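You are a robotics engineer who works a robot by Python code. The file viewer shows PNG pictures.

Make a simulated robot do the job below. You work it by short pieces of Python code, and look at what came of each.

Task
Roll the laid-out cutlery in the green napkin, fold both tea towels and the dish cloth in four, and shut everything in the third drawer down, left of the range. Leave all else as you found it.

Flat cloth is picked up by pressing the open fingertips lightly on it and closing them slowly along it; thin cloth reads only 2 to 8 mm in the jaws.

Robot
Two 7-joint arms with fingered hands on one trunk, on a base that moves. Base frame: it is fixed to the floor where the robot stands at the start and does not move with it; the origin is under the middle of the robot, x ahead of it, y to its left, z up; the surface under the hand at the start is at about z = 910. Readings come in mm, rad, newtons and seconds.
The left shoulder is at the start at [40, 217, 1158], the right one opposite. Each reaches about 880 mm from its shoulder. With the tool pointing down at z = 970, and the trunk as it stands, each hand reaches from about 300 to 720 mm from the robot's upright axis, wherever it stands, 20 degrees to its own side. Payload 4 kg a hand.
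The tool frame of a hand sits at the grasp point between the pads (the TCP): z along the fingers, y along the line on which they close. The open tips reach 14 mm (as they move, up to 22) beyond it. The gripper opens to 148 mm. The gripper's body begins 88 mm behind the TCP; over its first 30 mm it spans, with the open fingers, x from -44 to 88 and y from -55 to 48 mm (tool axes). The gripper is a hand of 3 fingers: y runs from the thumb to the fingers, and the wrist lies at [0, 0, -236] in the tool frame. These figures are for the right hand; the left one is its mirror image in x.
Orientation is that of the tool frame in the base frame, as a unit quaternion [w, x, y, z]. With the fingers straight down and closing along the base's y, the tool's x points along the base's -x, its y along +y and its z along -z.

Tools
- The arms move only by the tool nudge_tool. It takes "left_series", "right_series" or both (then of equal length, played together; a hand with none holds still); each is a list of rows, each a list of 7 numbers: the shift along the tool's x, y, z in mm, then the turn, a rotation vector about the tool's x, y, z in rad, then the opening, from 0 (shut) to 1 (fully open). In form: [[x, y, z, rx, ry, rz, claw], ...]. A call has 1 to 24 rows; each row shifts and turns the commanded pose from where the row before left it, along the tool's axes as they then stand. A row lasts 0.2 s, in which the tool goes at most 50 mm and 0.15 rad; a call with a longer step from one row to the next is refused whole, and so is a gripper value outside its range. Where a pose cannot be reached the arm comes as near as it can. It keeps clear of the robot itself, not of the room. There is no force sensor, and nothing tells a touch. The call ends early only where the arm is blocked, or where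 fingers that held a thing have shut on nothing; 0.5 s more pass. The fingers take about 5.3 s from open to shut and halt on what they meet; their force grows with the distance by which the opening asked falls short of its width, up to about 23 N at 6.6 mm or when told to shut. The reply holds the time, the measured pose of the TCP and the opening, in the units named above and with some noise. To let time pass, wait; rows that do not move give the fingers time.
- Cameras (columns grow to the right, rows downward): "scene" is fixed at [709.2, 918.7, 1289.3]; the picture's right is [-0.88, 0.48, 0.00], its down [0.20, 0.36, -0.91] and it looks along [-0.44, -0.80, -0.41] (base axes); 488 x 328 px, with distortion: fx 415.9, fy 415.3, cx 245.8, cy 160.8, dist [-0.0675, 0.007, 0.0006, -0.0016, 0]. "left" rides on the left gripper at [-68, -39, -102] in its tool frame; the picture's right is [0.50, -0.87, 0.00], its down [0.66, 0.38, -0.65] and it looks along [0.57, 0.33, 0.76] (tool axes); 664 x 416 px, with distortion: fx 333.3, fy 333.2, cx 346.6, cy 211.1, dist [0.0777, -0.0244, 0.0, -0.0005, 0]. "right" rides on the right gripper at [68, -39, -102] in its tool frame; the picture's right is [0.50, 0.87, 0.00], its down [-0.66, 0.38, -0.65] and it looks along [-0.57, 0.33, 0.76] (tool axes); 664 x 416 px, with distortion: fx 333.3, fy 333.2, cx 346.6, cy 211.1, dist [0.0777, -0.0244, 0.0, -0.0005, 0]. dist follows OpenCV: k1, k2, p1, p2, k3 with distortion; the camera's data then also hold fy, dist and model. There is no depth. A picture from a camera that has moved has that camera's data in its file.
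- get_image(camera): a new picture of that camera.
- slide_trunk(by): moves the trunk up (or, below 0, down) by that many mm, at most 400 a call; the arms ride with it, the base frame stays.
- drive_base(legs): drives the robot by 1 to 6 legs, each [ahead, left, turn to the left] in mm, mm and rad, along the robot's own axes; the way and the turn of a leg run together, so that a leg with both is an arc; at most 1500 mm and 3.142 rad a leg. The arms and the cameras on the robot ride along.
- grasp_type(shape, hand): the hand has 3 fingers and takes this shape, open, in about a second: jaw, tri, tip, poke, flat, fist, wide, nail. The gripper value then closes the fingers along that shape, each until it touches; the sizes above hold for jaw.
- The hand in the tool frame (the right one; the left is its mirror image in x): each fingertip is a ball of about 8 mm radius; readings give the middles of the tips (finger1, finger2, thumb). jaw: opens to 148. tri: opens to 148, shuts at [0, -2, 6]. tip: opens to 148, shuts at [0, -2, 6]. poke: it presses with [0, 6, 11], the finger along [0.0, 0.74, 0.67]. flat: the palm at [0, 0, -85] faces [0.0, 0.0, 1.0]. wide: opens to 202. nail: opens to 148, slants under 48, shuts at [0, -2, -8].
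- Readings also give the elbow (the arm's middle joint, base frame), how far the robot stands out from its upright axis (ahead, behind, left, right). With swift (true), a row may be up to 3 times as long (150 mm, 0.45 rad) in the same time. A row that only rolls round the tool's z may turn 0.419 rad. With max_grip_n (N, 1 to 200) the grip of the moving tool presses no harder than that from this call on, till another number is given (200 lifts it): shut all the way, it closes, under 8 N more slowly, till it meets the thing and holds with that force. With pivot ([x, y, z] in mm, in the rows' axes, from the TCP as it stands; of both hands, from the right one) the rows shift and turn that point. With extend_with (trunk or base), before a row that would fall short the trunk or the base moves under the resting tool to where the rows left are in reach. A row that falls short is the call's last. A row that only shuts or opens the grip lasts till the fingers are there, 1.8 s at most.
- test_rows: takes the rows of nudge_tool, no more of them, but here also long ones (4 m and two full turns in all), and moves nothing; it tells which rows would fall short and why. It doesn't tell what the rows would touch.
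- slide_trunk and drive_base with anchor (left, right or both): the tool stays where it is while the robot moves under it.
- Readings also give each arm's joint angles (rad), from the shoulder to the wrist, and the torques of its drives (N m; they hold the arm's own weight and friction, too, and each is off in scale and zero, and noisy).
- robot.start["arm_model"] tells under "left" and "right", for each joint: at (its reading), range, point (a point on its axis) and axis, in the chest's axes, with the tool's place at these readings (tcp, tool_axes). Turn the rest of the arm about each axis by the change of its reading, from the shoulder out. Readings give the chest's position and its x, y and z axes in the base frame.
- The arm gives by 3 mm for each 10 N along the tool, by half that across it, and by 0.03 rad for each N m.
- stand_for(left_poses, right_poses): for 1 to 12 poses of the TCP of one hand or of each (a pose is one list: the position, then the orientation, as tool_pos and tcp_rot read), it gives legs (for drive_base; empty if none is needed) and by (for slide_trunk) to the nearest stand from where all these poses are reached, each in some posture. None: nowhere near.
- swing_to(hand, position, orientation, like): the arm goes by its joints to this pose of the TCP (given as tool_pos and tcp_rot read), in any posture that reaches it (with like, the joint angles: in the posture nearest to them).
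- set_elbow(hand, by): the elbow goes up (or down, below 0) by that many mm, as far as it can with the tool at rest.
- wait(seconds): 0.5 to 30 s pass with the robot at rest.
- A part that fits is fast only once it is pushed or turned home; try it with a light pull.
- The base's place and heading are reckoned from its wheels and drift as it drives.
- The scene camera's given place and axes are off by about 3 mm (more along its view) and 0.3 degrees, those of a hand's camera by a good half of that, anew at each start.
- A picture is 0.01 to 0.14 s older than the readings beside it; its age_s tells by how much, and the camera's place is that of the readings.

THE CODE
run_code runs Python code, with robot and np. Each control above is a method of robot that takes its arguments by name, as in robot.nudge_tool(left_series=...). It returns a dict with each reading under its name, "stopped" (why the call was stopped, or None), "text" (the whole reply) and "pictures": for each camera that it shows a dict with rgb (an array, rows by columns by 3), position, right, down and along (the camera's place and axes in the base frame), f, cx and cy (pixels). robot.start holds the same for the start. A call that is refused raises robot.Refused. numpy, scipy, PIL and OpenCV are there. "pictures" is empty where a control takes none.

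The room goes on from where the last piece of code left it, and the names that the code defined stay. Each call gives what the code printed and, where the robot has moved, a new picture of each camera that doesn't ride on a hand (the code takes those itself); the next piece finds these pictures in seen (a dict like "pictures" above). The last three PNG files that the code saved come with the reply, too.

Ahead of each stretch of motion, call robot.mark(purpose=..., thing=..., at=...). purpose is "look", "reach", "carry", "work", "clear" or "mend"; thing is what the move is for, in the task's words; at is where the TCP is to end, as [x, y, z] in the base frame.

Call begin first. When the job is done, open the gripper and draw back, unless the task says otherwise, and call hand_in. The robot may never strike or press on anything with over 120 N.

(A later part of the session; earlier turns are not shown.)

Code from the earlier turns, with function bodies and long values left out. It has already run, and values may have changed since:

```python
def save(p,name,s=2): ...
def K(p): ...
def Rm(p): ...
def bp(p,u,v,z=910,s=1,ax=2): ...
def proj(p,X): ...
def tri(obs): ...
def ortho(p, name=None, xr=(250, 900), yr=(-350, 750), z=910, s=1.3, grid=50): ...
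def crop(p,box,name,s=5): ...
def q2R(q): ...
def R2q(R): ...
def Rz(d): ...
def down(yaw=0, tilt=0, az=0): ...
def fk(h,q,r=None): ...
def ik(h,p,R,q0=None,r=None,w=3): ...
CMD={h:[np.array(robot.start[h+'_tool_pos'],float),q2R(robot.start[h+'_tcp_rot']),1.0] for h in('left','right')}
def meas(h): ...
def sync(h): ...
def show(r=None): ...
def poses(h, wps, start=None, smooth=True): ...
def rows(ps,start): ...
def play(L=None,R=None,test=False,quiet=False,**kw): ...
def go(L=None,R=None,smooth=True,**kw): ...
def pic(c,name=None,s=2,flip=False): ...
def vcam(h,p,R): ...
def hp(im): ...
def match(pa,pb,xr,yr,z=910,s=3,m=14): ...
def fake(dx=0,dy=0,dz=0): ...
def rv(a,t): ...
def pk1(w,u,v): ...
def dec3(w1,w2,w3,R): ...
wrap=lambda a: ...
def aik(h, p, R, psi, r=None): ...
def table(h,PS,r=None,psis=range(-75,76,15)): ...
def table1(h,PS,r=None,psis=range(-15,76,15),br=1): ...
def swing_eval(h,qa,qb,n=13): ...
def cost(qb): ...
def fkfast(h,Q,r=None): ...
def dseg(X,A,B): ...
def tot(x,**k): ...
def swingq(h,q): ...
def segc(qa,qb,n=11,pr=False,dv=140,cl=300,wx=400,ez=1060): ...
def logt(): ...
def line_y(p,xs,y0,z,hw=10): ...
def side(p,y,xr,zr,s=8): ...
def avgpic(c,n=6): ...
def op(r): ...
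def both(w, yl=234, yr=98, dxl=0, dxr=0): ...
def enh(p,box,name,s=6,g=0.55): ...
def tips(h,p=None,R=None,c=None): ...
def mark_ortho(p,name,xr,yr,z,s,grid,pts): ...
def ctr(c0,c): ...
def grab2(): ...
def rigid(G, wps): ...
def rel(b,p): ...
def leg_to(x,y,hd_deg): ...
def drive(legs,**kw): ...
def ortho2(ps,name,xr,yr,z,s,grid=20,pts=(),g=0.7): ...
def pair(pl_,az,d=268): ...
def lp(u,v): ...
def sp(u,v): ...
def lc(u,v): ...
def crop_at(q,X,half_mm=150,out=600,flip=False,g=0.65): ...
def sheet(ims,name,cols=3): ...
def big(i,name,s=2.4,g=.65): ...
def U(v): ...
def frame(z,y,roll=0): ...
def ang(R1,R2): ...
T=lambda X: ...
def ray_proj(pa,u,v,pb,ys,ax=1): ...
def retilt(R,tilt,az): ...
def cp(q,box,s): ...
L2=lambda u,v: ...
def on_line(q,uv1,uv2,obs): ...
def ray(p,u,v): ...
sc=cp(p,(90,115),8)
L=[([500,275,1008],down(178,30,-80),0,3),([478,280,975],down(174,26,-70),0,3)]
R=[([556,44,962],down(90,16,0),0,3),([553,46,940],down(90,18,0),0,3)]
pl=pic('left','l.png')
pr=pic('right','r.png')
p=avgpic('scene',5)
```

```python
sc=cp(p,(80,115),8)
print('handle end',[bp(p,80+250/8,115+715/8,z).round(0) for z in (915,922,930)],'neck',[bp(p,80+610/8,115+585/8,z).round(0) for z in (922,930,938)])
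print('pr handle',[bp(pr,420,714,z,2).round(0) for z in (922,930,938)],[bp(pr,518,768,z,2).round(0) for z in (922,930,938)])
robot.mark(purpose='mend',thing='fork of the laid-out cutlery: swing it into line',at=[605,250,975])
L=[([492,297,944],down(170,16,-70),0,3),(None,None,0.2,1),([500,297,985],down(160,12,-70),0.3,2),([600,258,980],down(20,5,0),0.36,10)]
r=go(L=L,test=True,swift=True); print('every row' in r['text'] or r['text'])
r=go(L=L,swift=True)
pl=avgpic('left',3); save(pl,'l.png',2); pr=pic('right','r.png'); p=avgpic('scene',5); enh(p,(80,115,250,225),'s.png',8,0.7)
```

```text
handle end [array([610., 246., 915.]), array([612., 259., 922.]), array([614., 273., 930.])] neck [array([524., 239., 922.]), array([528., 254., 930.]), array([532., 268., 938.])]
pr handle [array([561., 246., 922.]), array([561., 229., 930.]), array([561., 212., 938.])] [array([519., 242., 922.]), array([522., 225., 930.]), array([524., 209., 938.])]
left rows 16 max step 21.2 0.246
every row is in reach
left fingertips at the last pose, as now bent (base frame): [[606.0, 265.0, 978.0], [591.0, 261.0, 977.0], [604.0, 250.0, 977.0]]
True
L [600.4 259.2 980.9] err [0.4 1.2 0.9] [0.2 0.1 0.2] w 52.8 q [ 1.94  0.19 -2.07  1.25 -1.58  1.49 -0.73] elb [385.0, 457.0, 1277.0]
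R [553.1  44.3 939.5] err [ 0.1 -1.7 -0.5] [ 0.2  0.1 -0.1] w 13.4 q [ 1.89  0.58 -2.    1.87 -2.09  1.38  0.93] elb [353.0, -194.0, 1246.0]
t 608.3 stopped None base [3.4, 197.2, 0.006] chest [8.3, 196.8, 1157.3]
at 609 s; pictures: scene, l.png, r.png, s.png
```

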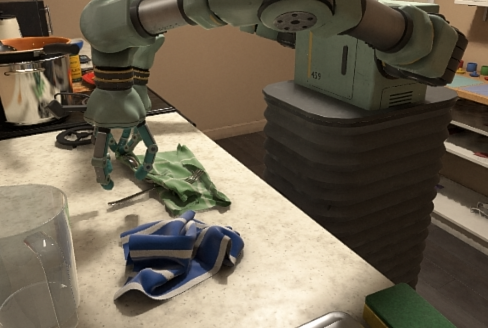

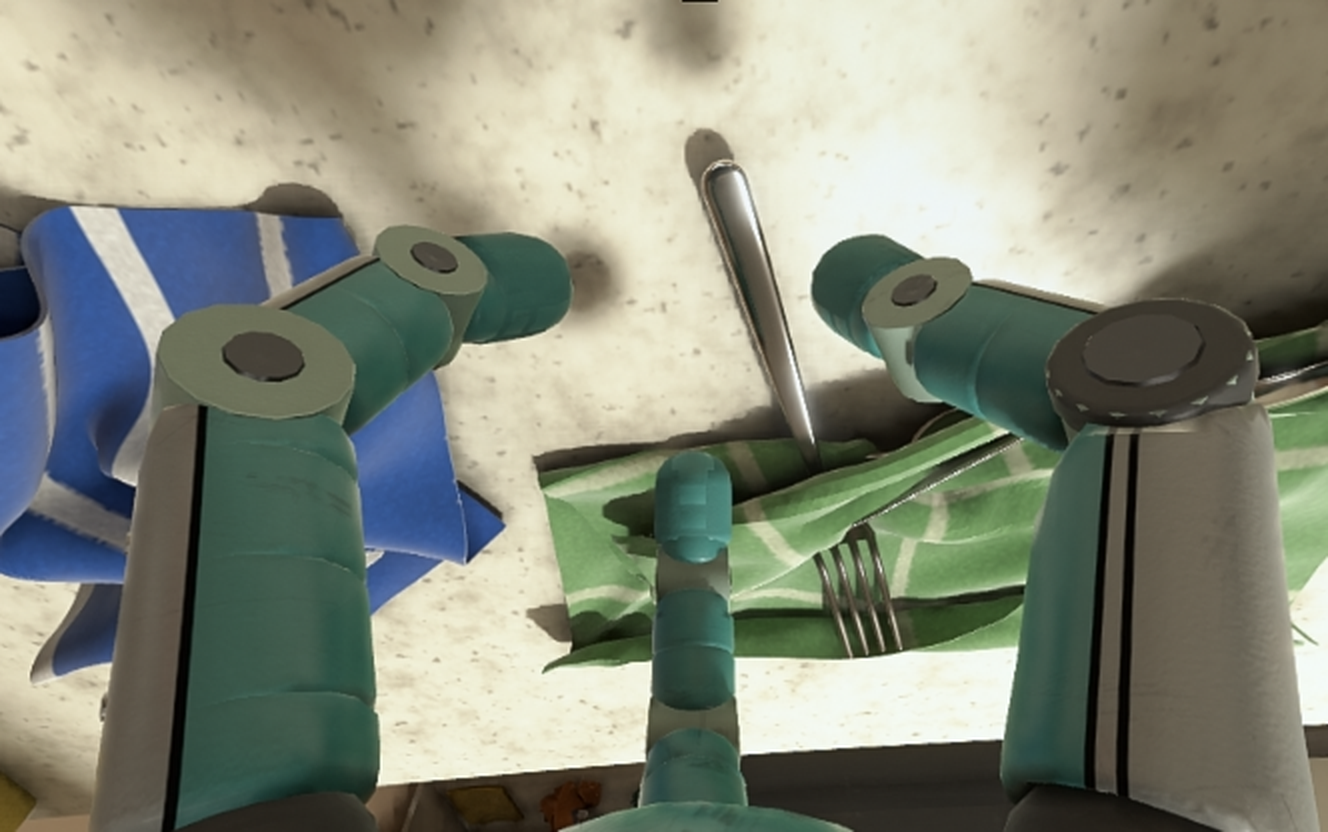

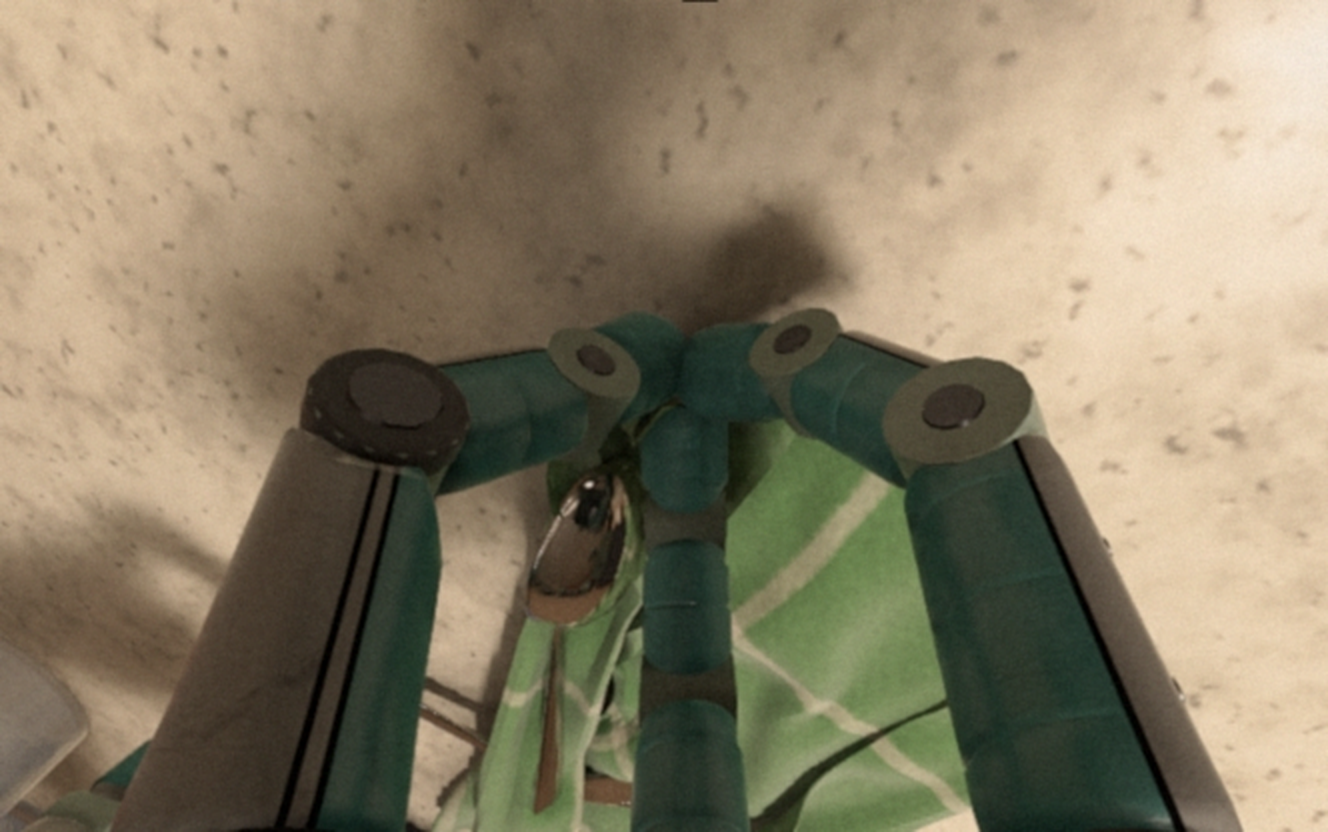

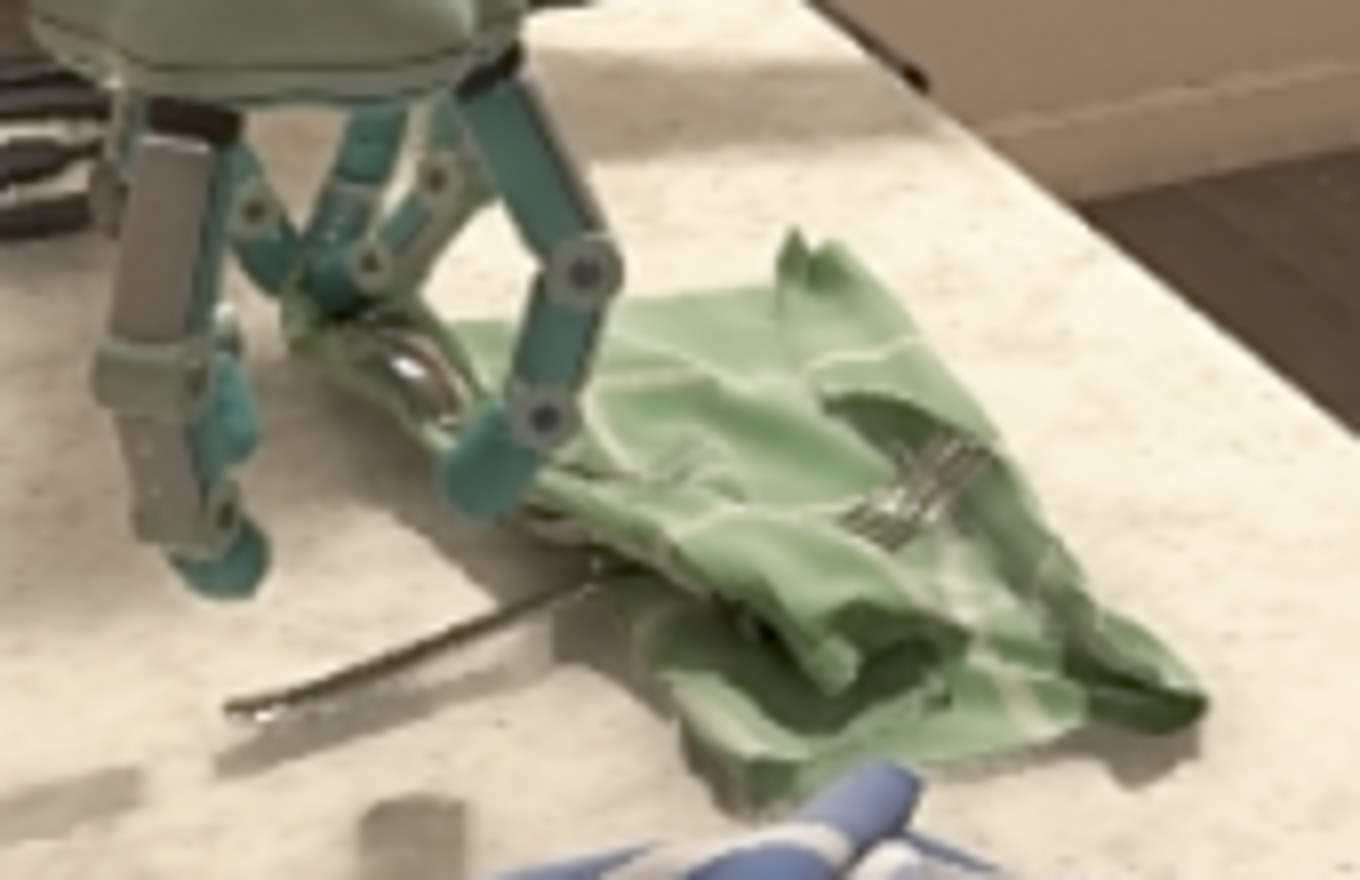

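```python
sc=cp(p,(80,115),8)
print('end',tri([(pl,722,163,2),sc(226,708)]))
print('neck',tri([(pl,815,455,2),sc(590,585)]))
print('tines',tri([(pl,876,652,2),sc(962,448)]))
print([bp(pl,*uv,z,2).round(1) for uv in [(722,163),(735,210),(760,300),(815,455)] for z in (922,)])
ortho2([pl],'o.png',(400,640),(100,380),925,4,grid=20)
```

```text
end (array([619.57, 249.84, 920.25]), [3.4, 3.4])
neck (array([528.51, 233.16, 921.09]), [0.3, 0.3])
tines (array([426.59, 216.22, 925.18]), [0.9, 0.9])
[array([623.5, 249.8, 922. ]), array([611.9, 248.2, 922. ]), array([586.5, 244.7, 922. ]), array([529.7, 233.3, 922. ])]
at 609 s; pictures: o.png
```

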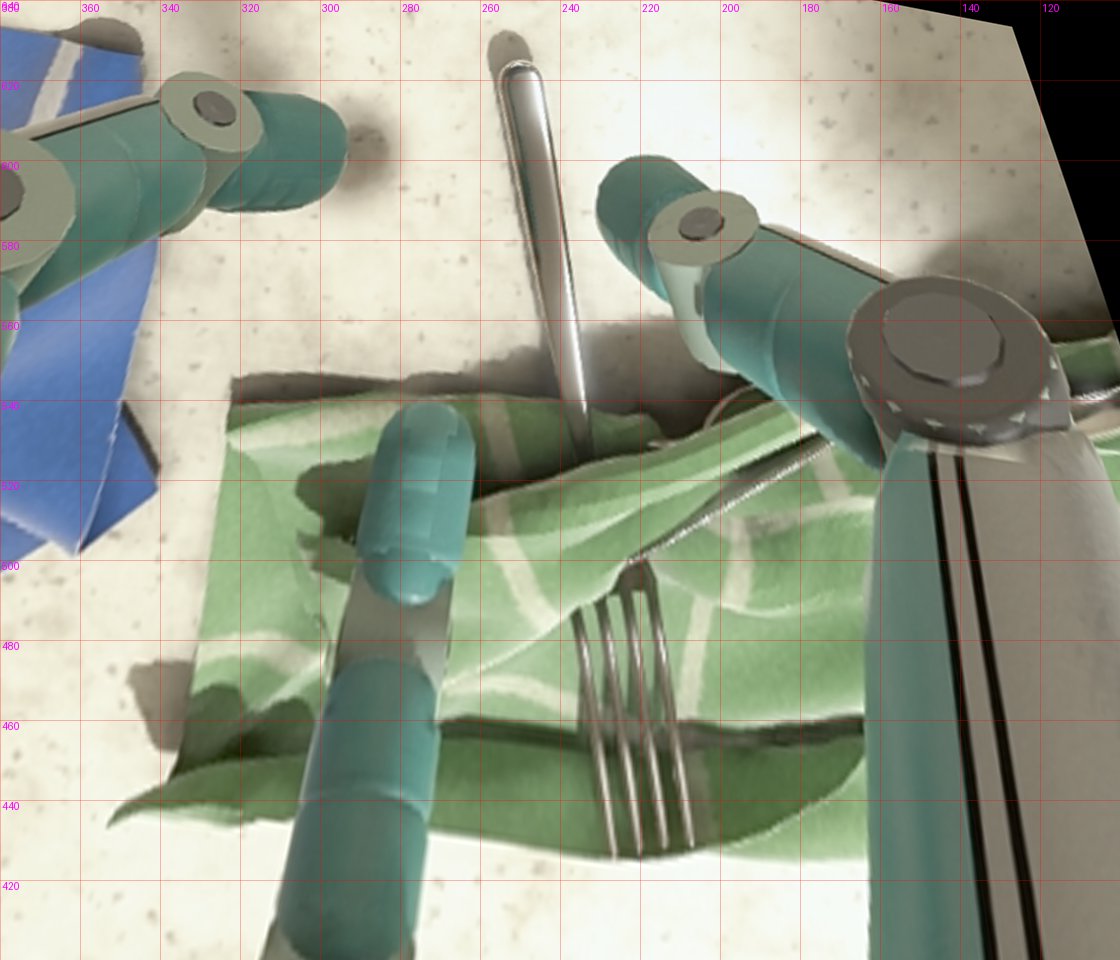

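```python
r=go(L=[([597.2,250,945],down(10,0,0),0.26,4),([597.2,250,926.5],None,0.25,3),(None,None,0.0,1)],max_grip_n=6)
pl=pic('left','l0.png')
H=np.array([520,232.]); Lw=[]
for az,z in [(25,934),(45,941),(65,946),(85,947)]:
    a_=np.radians(az); P=H+78*np.array([np.cos(a_),np.sin(a_)])+4.7*np.array([-np.sin(a_),np.cos(a_)])
    Lw.append(([P[0],P[1],z],down(az,0,0),0,3))
if r['stopped'] is None:
    r=go(L=Lw,R=[([553,42,962],None,0,4),(None,None,0,8)],smooth=False) if False else go(L=Lw,smooth=False)
pl=pic('left','l.png'); pr=pic('right','r.png'); p=avgpic('scene',5); enh(p,(80,115,250,225),'s.png',8,0.7)
```

```text
L [597.6 251.5 927.1] err [0.4 1.5 0.6] [0.2 0.  0.1] w 6.5 q [ 1.83  0.14 -2.09  1.15 -1.56  1.5  -0.95] elb [398.0, 440.0, 1238.0]
R [553.1  44.3 939.4] err [ 0.1 -1.7 -0.6] [ 0.2  0.1 -0.1] w 13.4 q [ 1.89  0.58 -2.    1.87 -2.09  1.38  0.93] elb [353.0, -194.0, 1246.0]
t 612.4 stopped None base [3.4, 197.2, 0.006] chest [8.4, 196.7, 1157.3]
STOP time: 615.5
left_tool_pos: [522.1, 311.6, 947.6]
left_tcp_rot: [0.001, -0.676, 0.737, 0.001]
left_grip_width: 0.0
left_shape: jaw
left_fingertips: [[-6.1, 3.7, 7.1], [6.6, 4.2, 7.0], [0.0, -8.1, 6.4]]
left_joint angles: [1.967, 0.387, -2.105, 1.641, -1.614, 1.412, 0.592]
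left_joint torques: [21.14, 0.55, 7.74, -1.89, 0.0, 0.11, 0.06]
left_elbow: [368.0, 529.0, 1279.0]
right_tool_pos: [552.9, 44.7, 939.6]
right_tcp_rot: [0.111, -0.698, 0.699, -0.109]
right_grip_width: 13.4
right_shape: jaw
right_fingertips: [[3.6, 1.5, 2.2], [-8.2, 2.9, 2.1], [0.4, -10.6, 2.9]]
right_joint angles: [1.885, 0.578, -1.997, 1.868, -2.094, 1.374, 0.934]
right_joint torques: [16.65, -0.98, 6.42, -1.34, -0.5, -0.17, -0.04]
right_elbow: [353.0, -194.0, 1246.0]
left joints allow a turn about the tool's z of: [3.491, -2.443]
trunk travel left (down, up): [-329.0, 176.0]
robot x, y, heading: [3.4, 197.2, 0.006]
stands out: [590.0, 280.0, 410.0, 470.0]
chest position: [7.9, 197.2, 1158.0]
chest axes: [[1.0, 0.0036, -0.0048], [-0.0036, 1.0, 0.0002], [0.0048, -0.0001, 1.0]]
stopped in row 12 (left hand): the held thing left the tool; the commanded pose is now the measured one
L [522.1 311.6 947.6] err [-0.02  1.49  0.6 ] [ 0.2 -0.   0.1] w 0.0 q [ 1.97  0.39 -2.1   1.64 -1.61  1.41  0.59] elb [368.0, 529.0, 1279.0]
R [552.9  44.7 939.6] err [-0.1 -1.3 -0.4] [ 0.2  0.1 -0.1] w 13.4 q [ 1.89  0.58 -2.    1.87 -2.09  1.37  0.93] elb [353.0, -194.0, 1246.0]
t 615.5 stopped stopped in row 12 (left hand): the held thing left the tool; the commanded pose is now the measured one base [3.4, 197.2, 0.006] chest [7.9, 197.2, 1158.0]
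Traceback (most recent call last):
  File "code226", line 9, in <module>
    pl=pic('left','l.png'); pr=pic('right','r.png'); p=avgpic('scene',5); enh(p,(80,115,250,225),'s.png',8,0.7)
  File "code4", line 84, in pic
    r=robot.get_image(camera=c); p=r['pictures'][c]; P[c]=p; HIST.append((c,p))
                                                     ~^^^
IndexError: only integers, slices (`:`), ellipsis (`...`), numpy.newaxis (`None`) and integer or boolean arrays are valid indices
at 616 s; pictures: scene, l0.png
```

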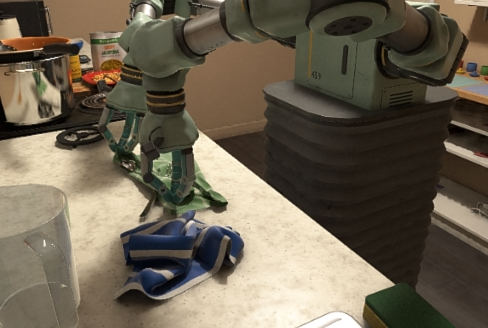

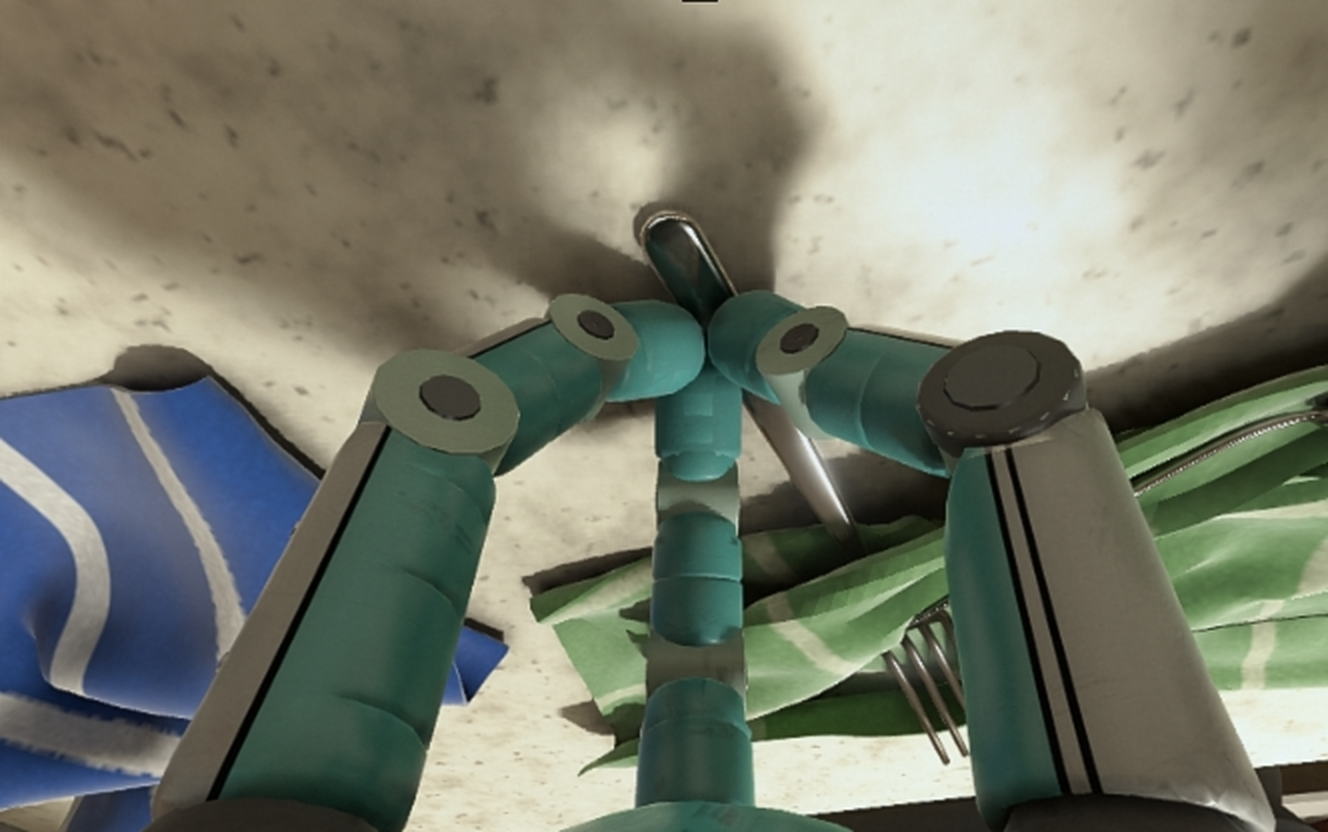

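```python
P={}
sync('left'); CMD['left'][2]=0
pl=avgpic('left',3); save(pl,'l.png',2); pr=pic('right','r.png'); p=avgpic('scene',5); enh(p,(80,125,250,235),'s.png',8,0.7)
```

```text
at 616 s; pictures: l.png, r.png, s.png
```

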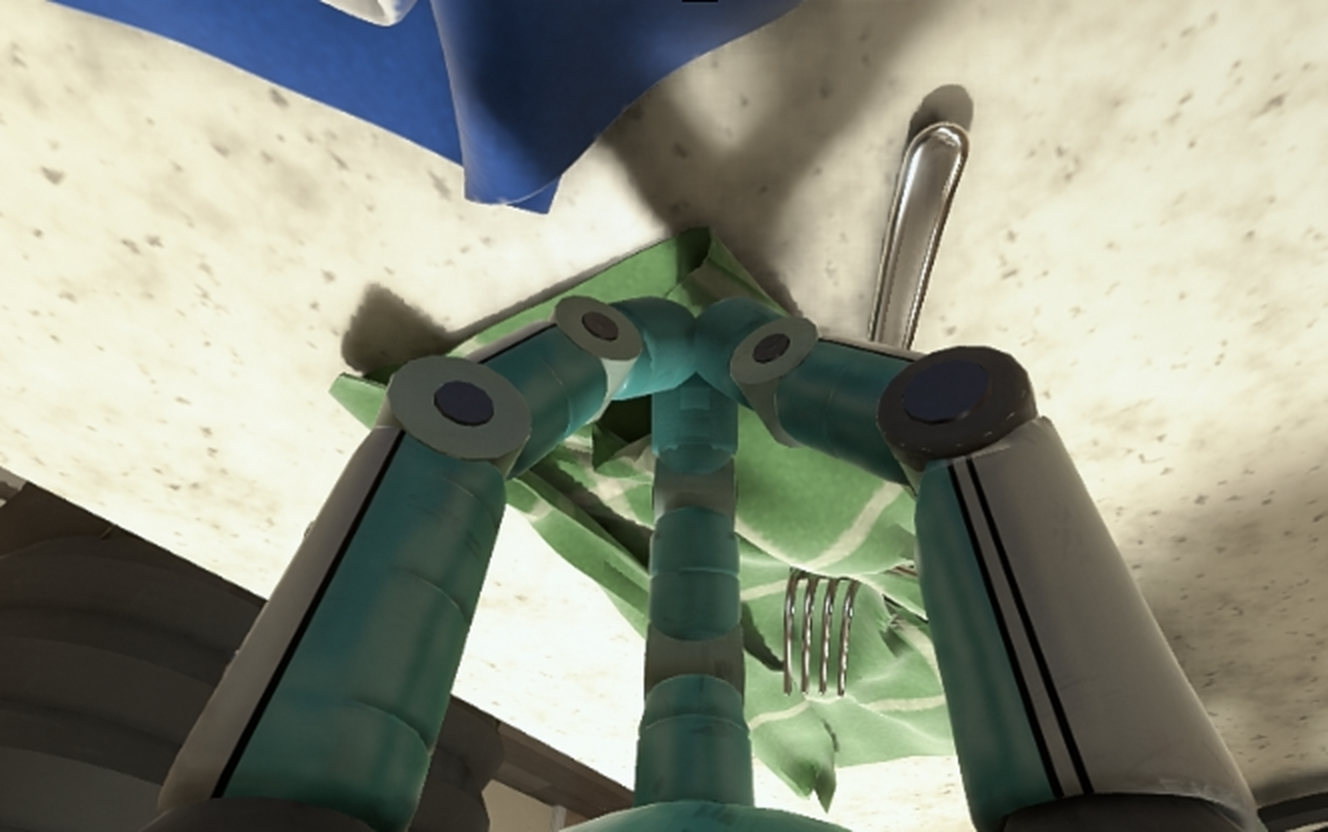

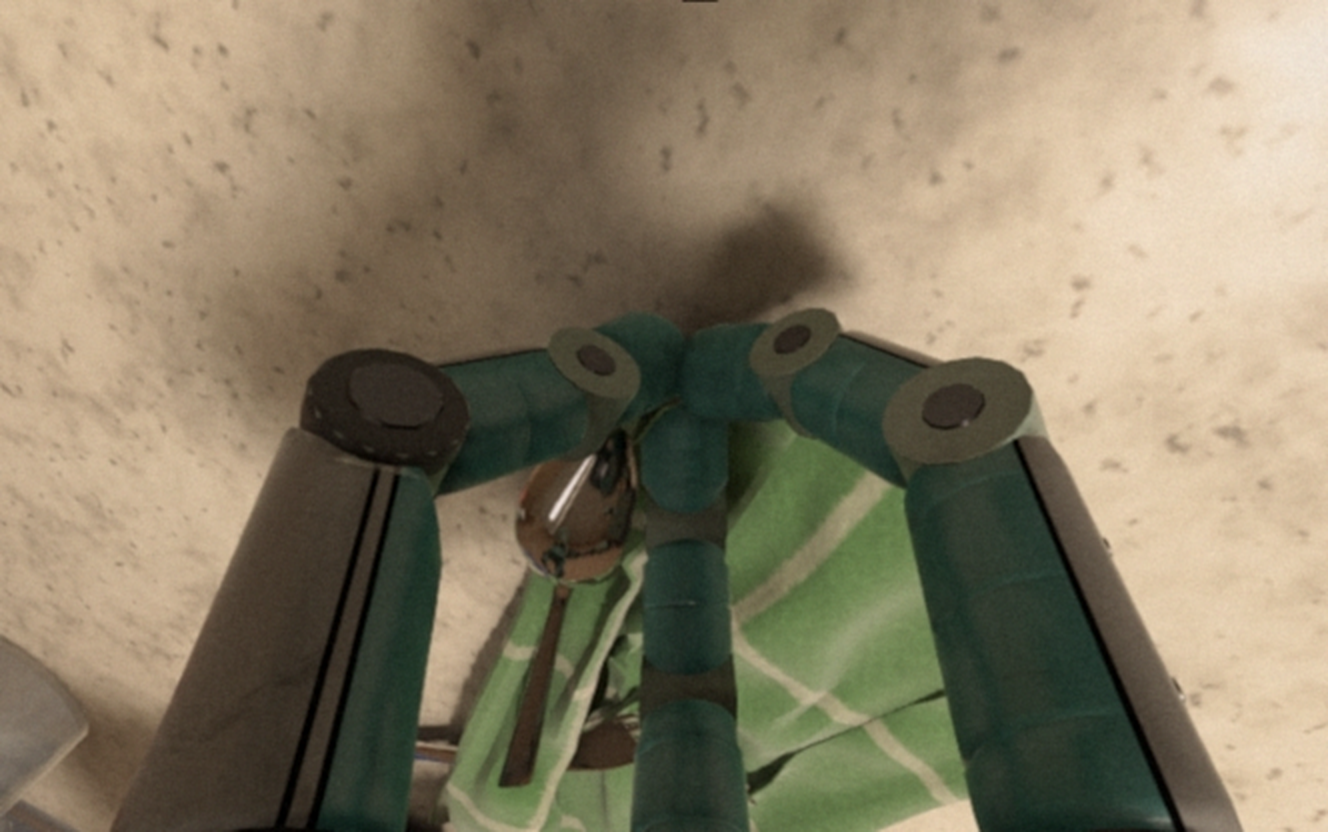

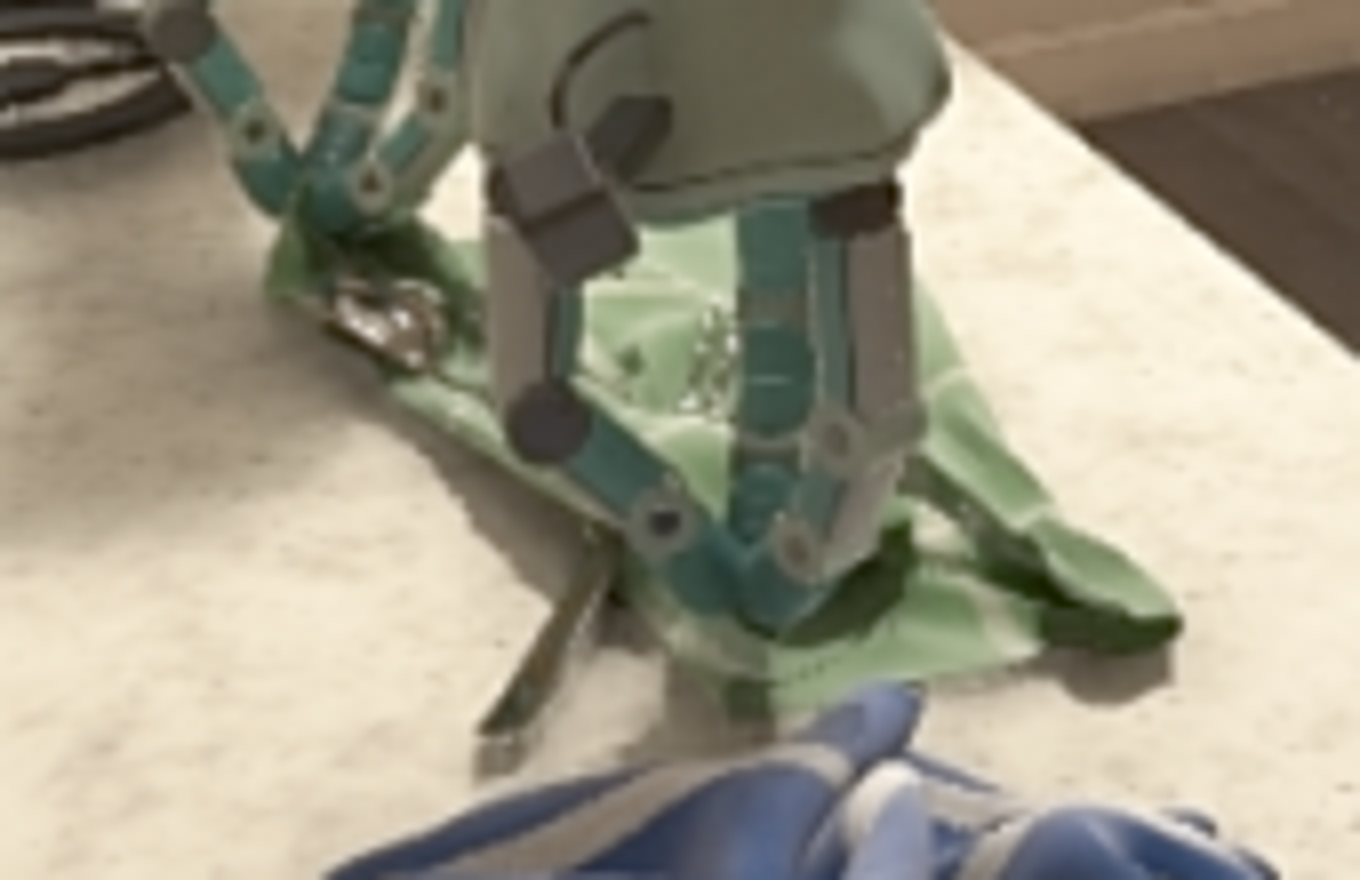

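```python
sc=cp(p,(80,125),8)
print('end',tri([(pl,942,125,2),sc(487,738)]), [bp(pl,*uv,919,2).round(0) for uv in [(942,125),(892,340)]])
e1=bp(pl,942,125,919,2)[:2]; e0=bp(pl,892,340,919,2)[:2]; dd=(e1-e0)/np.linalg.norm(e1-e0); nn=np.array([dd[1],-dd[0]])
st=e1-dd*24+nn*27; print(st, np.degrees(np.arctan2(dd[1],dd[0])))
Lw=[([(522+st[0])/2,(312+st[1])/2,958],down(85,0,0),0,2),([st[0],st[1],945],None,0,2),([st[0],st[1],926.7],None,0,2),([566,301,926.7],None,0,3),([541,311,927],None,0,3)]
r=go(L=Lw,smooth=False)
pl=pic('left','l.png'); pr=pic('right','r.png'); p=avgpic('scene',5); enh(p,(80,125,250,235),'s.png',8,0.7)
```

```text
end (array([579.41, 317.61, 919.46]), [2.0, 2.0]) [array([581., 316., 919.]), array([555., 278., 919.])]
[589.97 281.37] 55.466009981851535
L [540.8 310.6 926.9] err [-0.2 -0.4 -0.1] [-0.  -0.2 -0.1] w 0.0 q [ 1.91  0.36 -2.11  1.56 -1.62  1.4   0.55] elb [377.0, 521.0, 1261.0]
R [553.1  44.6 939.5] err [ 0.1 -1.4 -0.5] [ 0.2  0.1 -0.1] w 13.4 q [ 1.89  0.58 -2.    1.87 -2.09  1.37  0.93] elb [353.0, -194.0, 1246.0]
t 619.0 stopped None base [3.4, 197.2, 0.006] chest [8.1, 197.1, 1158.0]
at 619 s; pictures: scene, l.png, r.png, s.png
```

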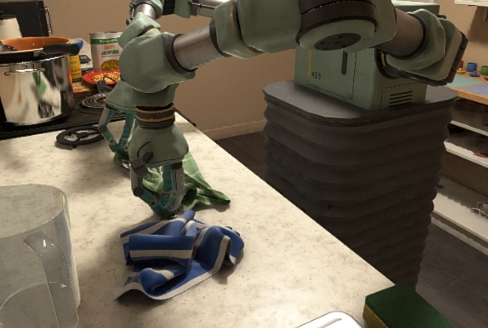

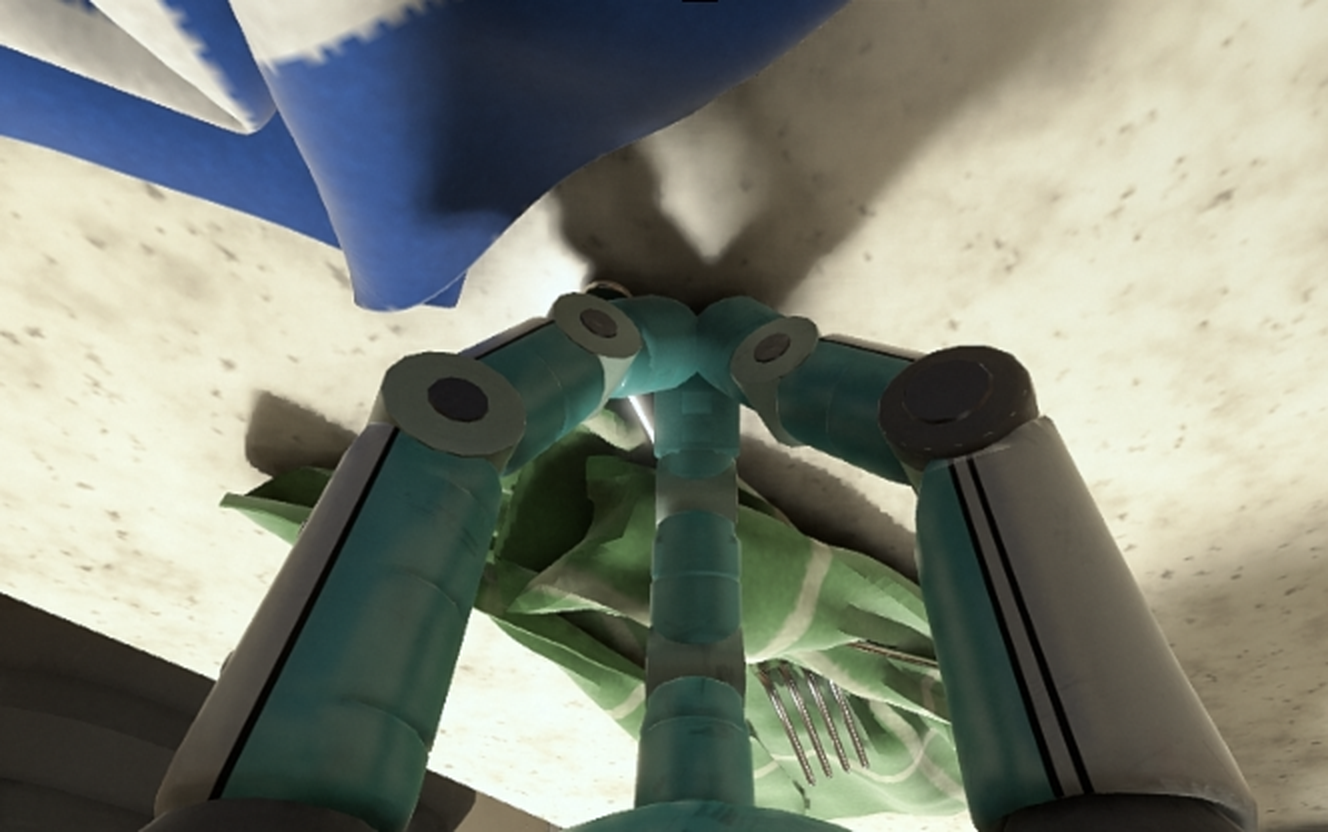

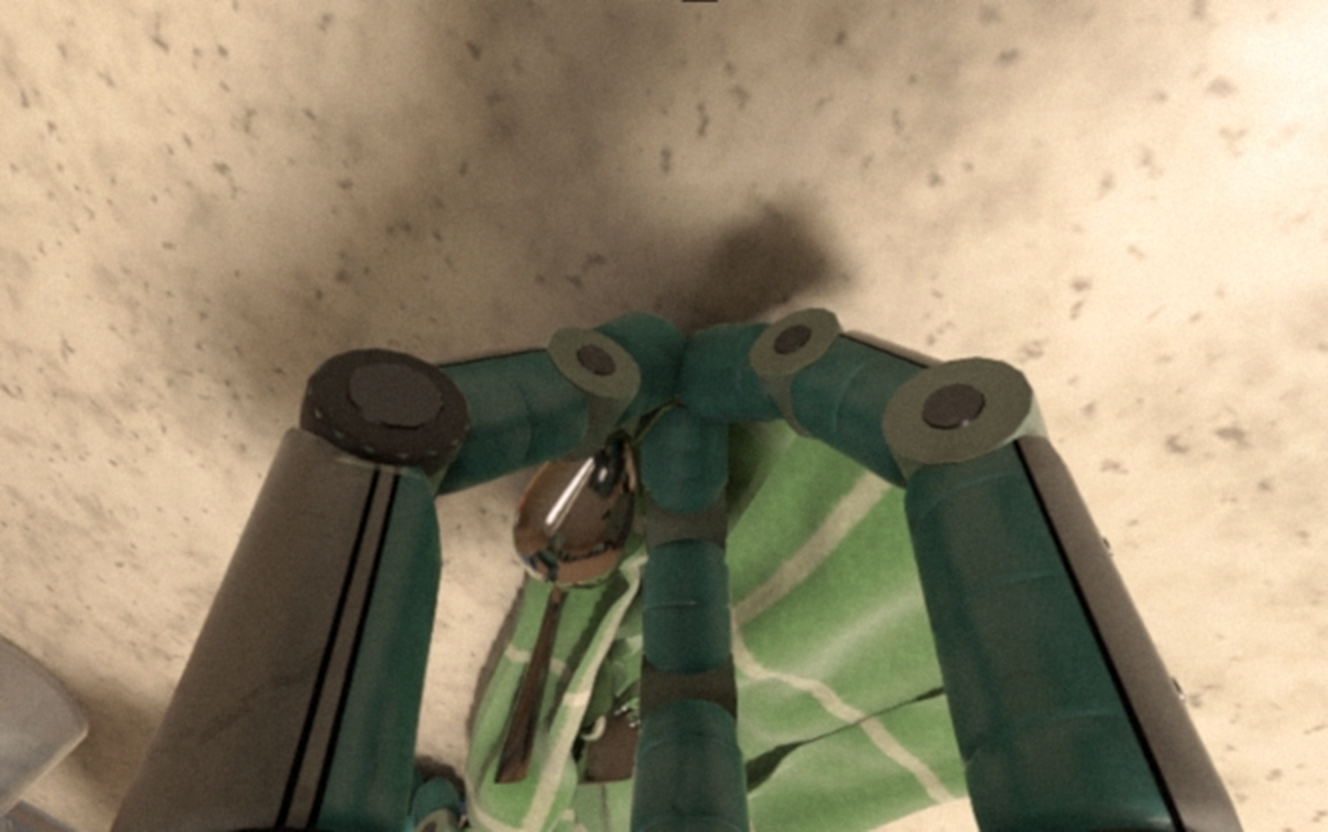

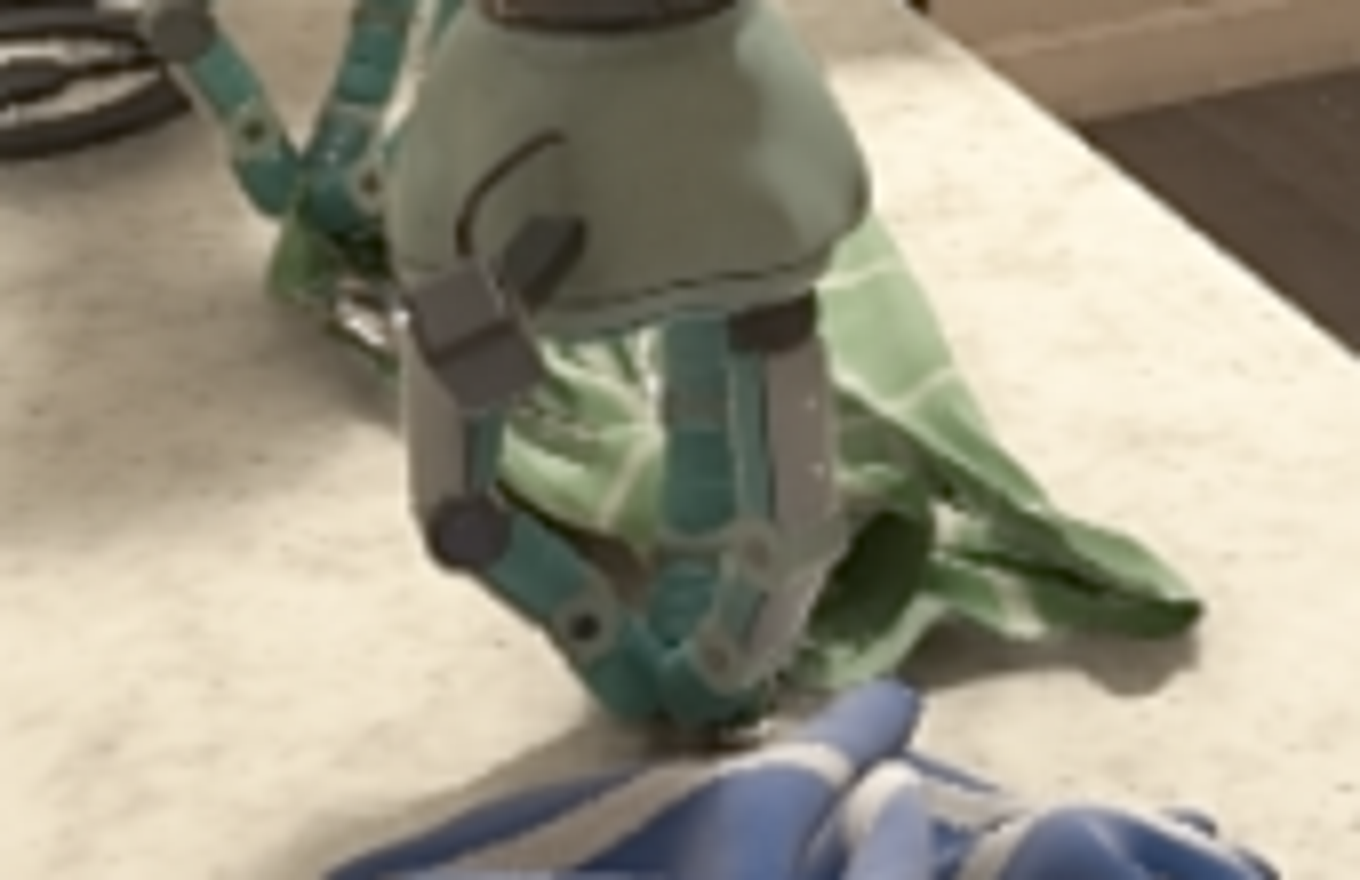

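```python
robot.mark(purpose='reach',thing='green napkin, tail corner at the handles end',at=[440,335,926])
r=go(L=[([548,308,955],None,0,1),([520,320,1000],down(100,0,0),0.2,2),([455,325,1000],down(120,0,0),0.5,3)])
pl=avgpic('left',3); save(pl,'l.png',2); p=avgpic('scene',5); enh(p,(80,125,250,235),'s.png',8,0.7)
ortho2([pl],'o.png',(370,600),(20,380),925,3.6,grid=20)
```

```text
L [454.7 323.7 999.8] err [-0.3 -1.3 -0.2] [0.  0.  0.1] w 73.4 q [ 2.11  0.49 -2.06  1.92 -1.6   1.46  1.34] elb [334.0, 565.0, 1320.0]
R [553.1  44.7 939.5] err [ 0.1 -1.3 -0.5] [ 0.2  0.1 -0.1] w 13.4 q [ 1.88  0.58 -2.    1.87 -2.1   1.37  0.93] elb [353.0, -194.0, 1246.0]
t 621.7 stopped None base [3.4, 197.2, 0.006] chest [7.8, 197.2, 1158.4]
at 622 s; pictures: scene, l.png, s.png, o.png
```

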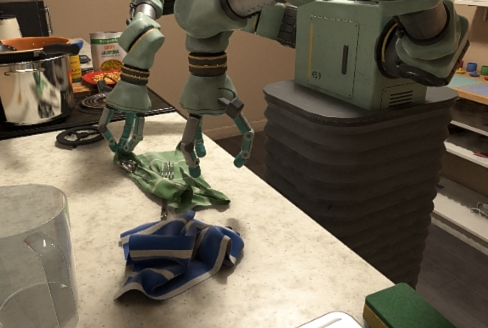

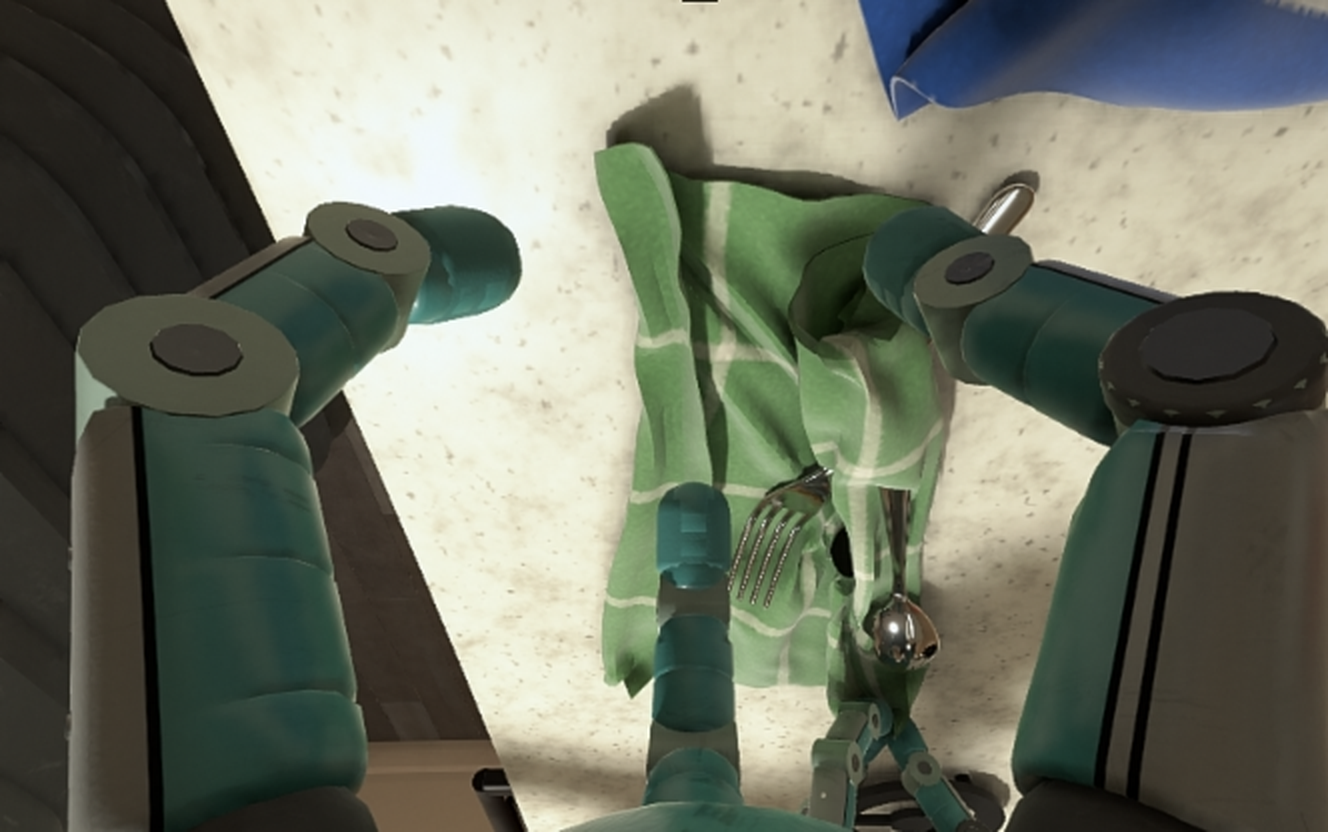

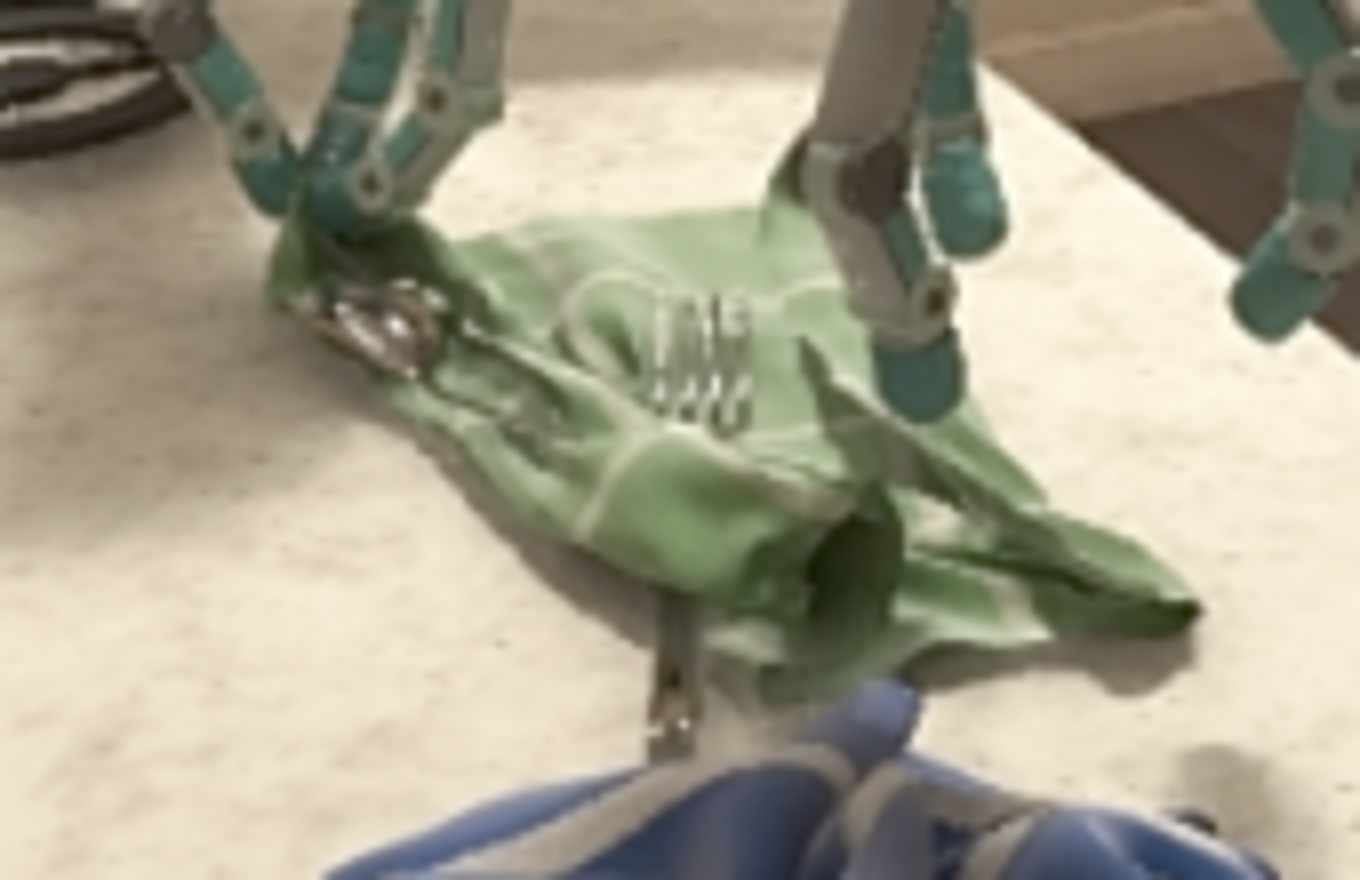

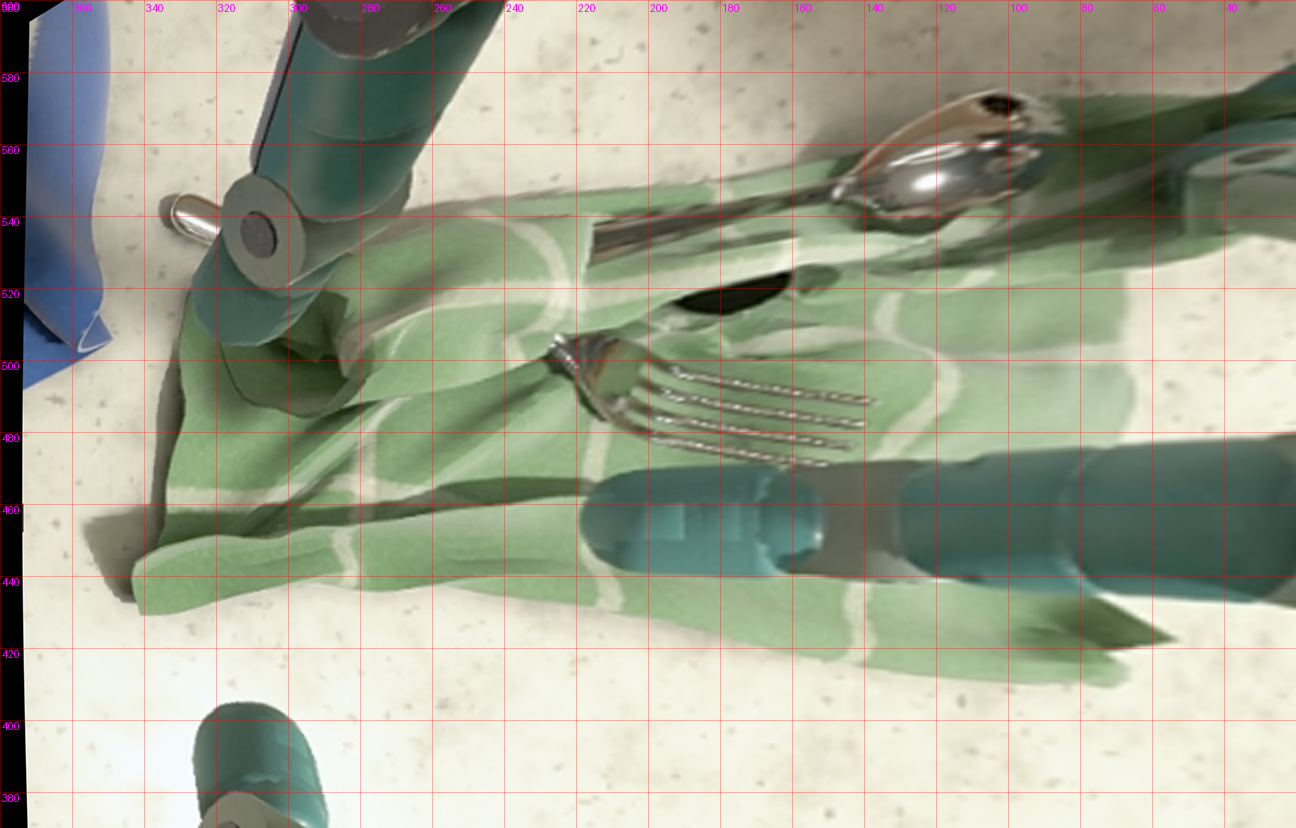

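```python
robot.mark(purpose='work',thing='roll the cutlery in the green napkin: stack the spoon',at=[512,42,934])
r=go(R=[([545,36,966],down(85,20,0),0,2),([512,36,962],down(80,28,0),0,3),([510,40,934],down(75,28,0),0,3)])
pl=pic('left','l0.png')
robot.mark(purpose='reach',thing='green napkin, tail corner at the heads end',at=[428,72,928])
r=go(R=[(None,None,0.2,1),([500,30,975],down(70,20,0),0.3,2),([432,62,995],down(60,0,0),0.5,3)])
pl=avgpic('left',3); save(pl,'l.png',2); pr=avgpic('right',3); save(pr,'r.png',2)
```

```text
L [ 454.6  323.6 1000. ] err [-0.4 -1.4  0. ] [0.  0.  0.1] w 73.4 q [ 2.11  0.49 -2.06  1.92 -1.6   1.46  1.34] elb [334.0, 565.0, 1320.0]
R [509.7  39.  933.7] err [-0.3 -1.  -0.3] [0.1 0.2 0. ] w 13.4 q [ 1.85  0.66 -1.99  2.19 -2.47  1.47  1.48] elb [340.0, -221.0, 1232.0]
t 624.2 stopped None base [3.4, 197.2, 0.006] chest [7.5, 197.2, 1158.4]
L [454.7 323.8 999.9] err [-0.3 -1.2 -0.1] [0.  0.  0.1] w 73.4 q [ 2.12  0.49 -2.06  1.92 -1.6   1.46  1.33] elb [334.0, 565.0, 1319.0]
R [431.9  60.3 995.2] err [-0.1 -1.7  0.2] [ 0.1  0.1 -0.3] w 72.7 q [ 1.96  0.61 -1.83  2.02 -1.81  1.69  1.37] elb [340.0, -203.0, 1270.0]
t 627.1 stopped None base [3.4, 197.2, 0.006] chest [7.5, 197.4, 1157.9]
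at 627 s; pictures: scene, l0.png, l.png, r.png
```

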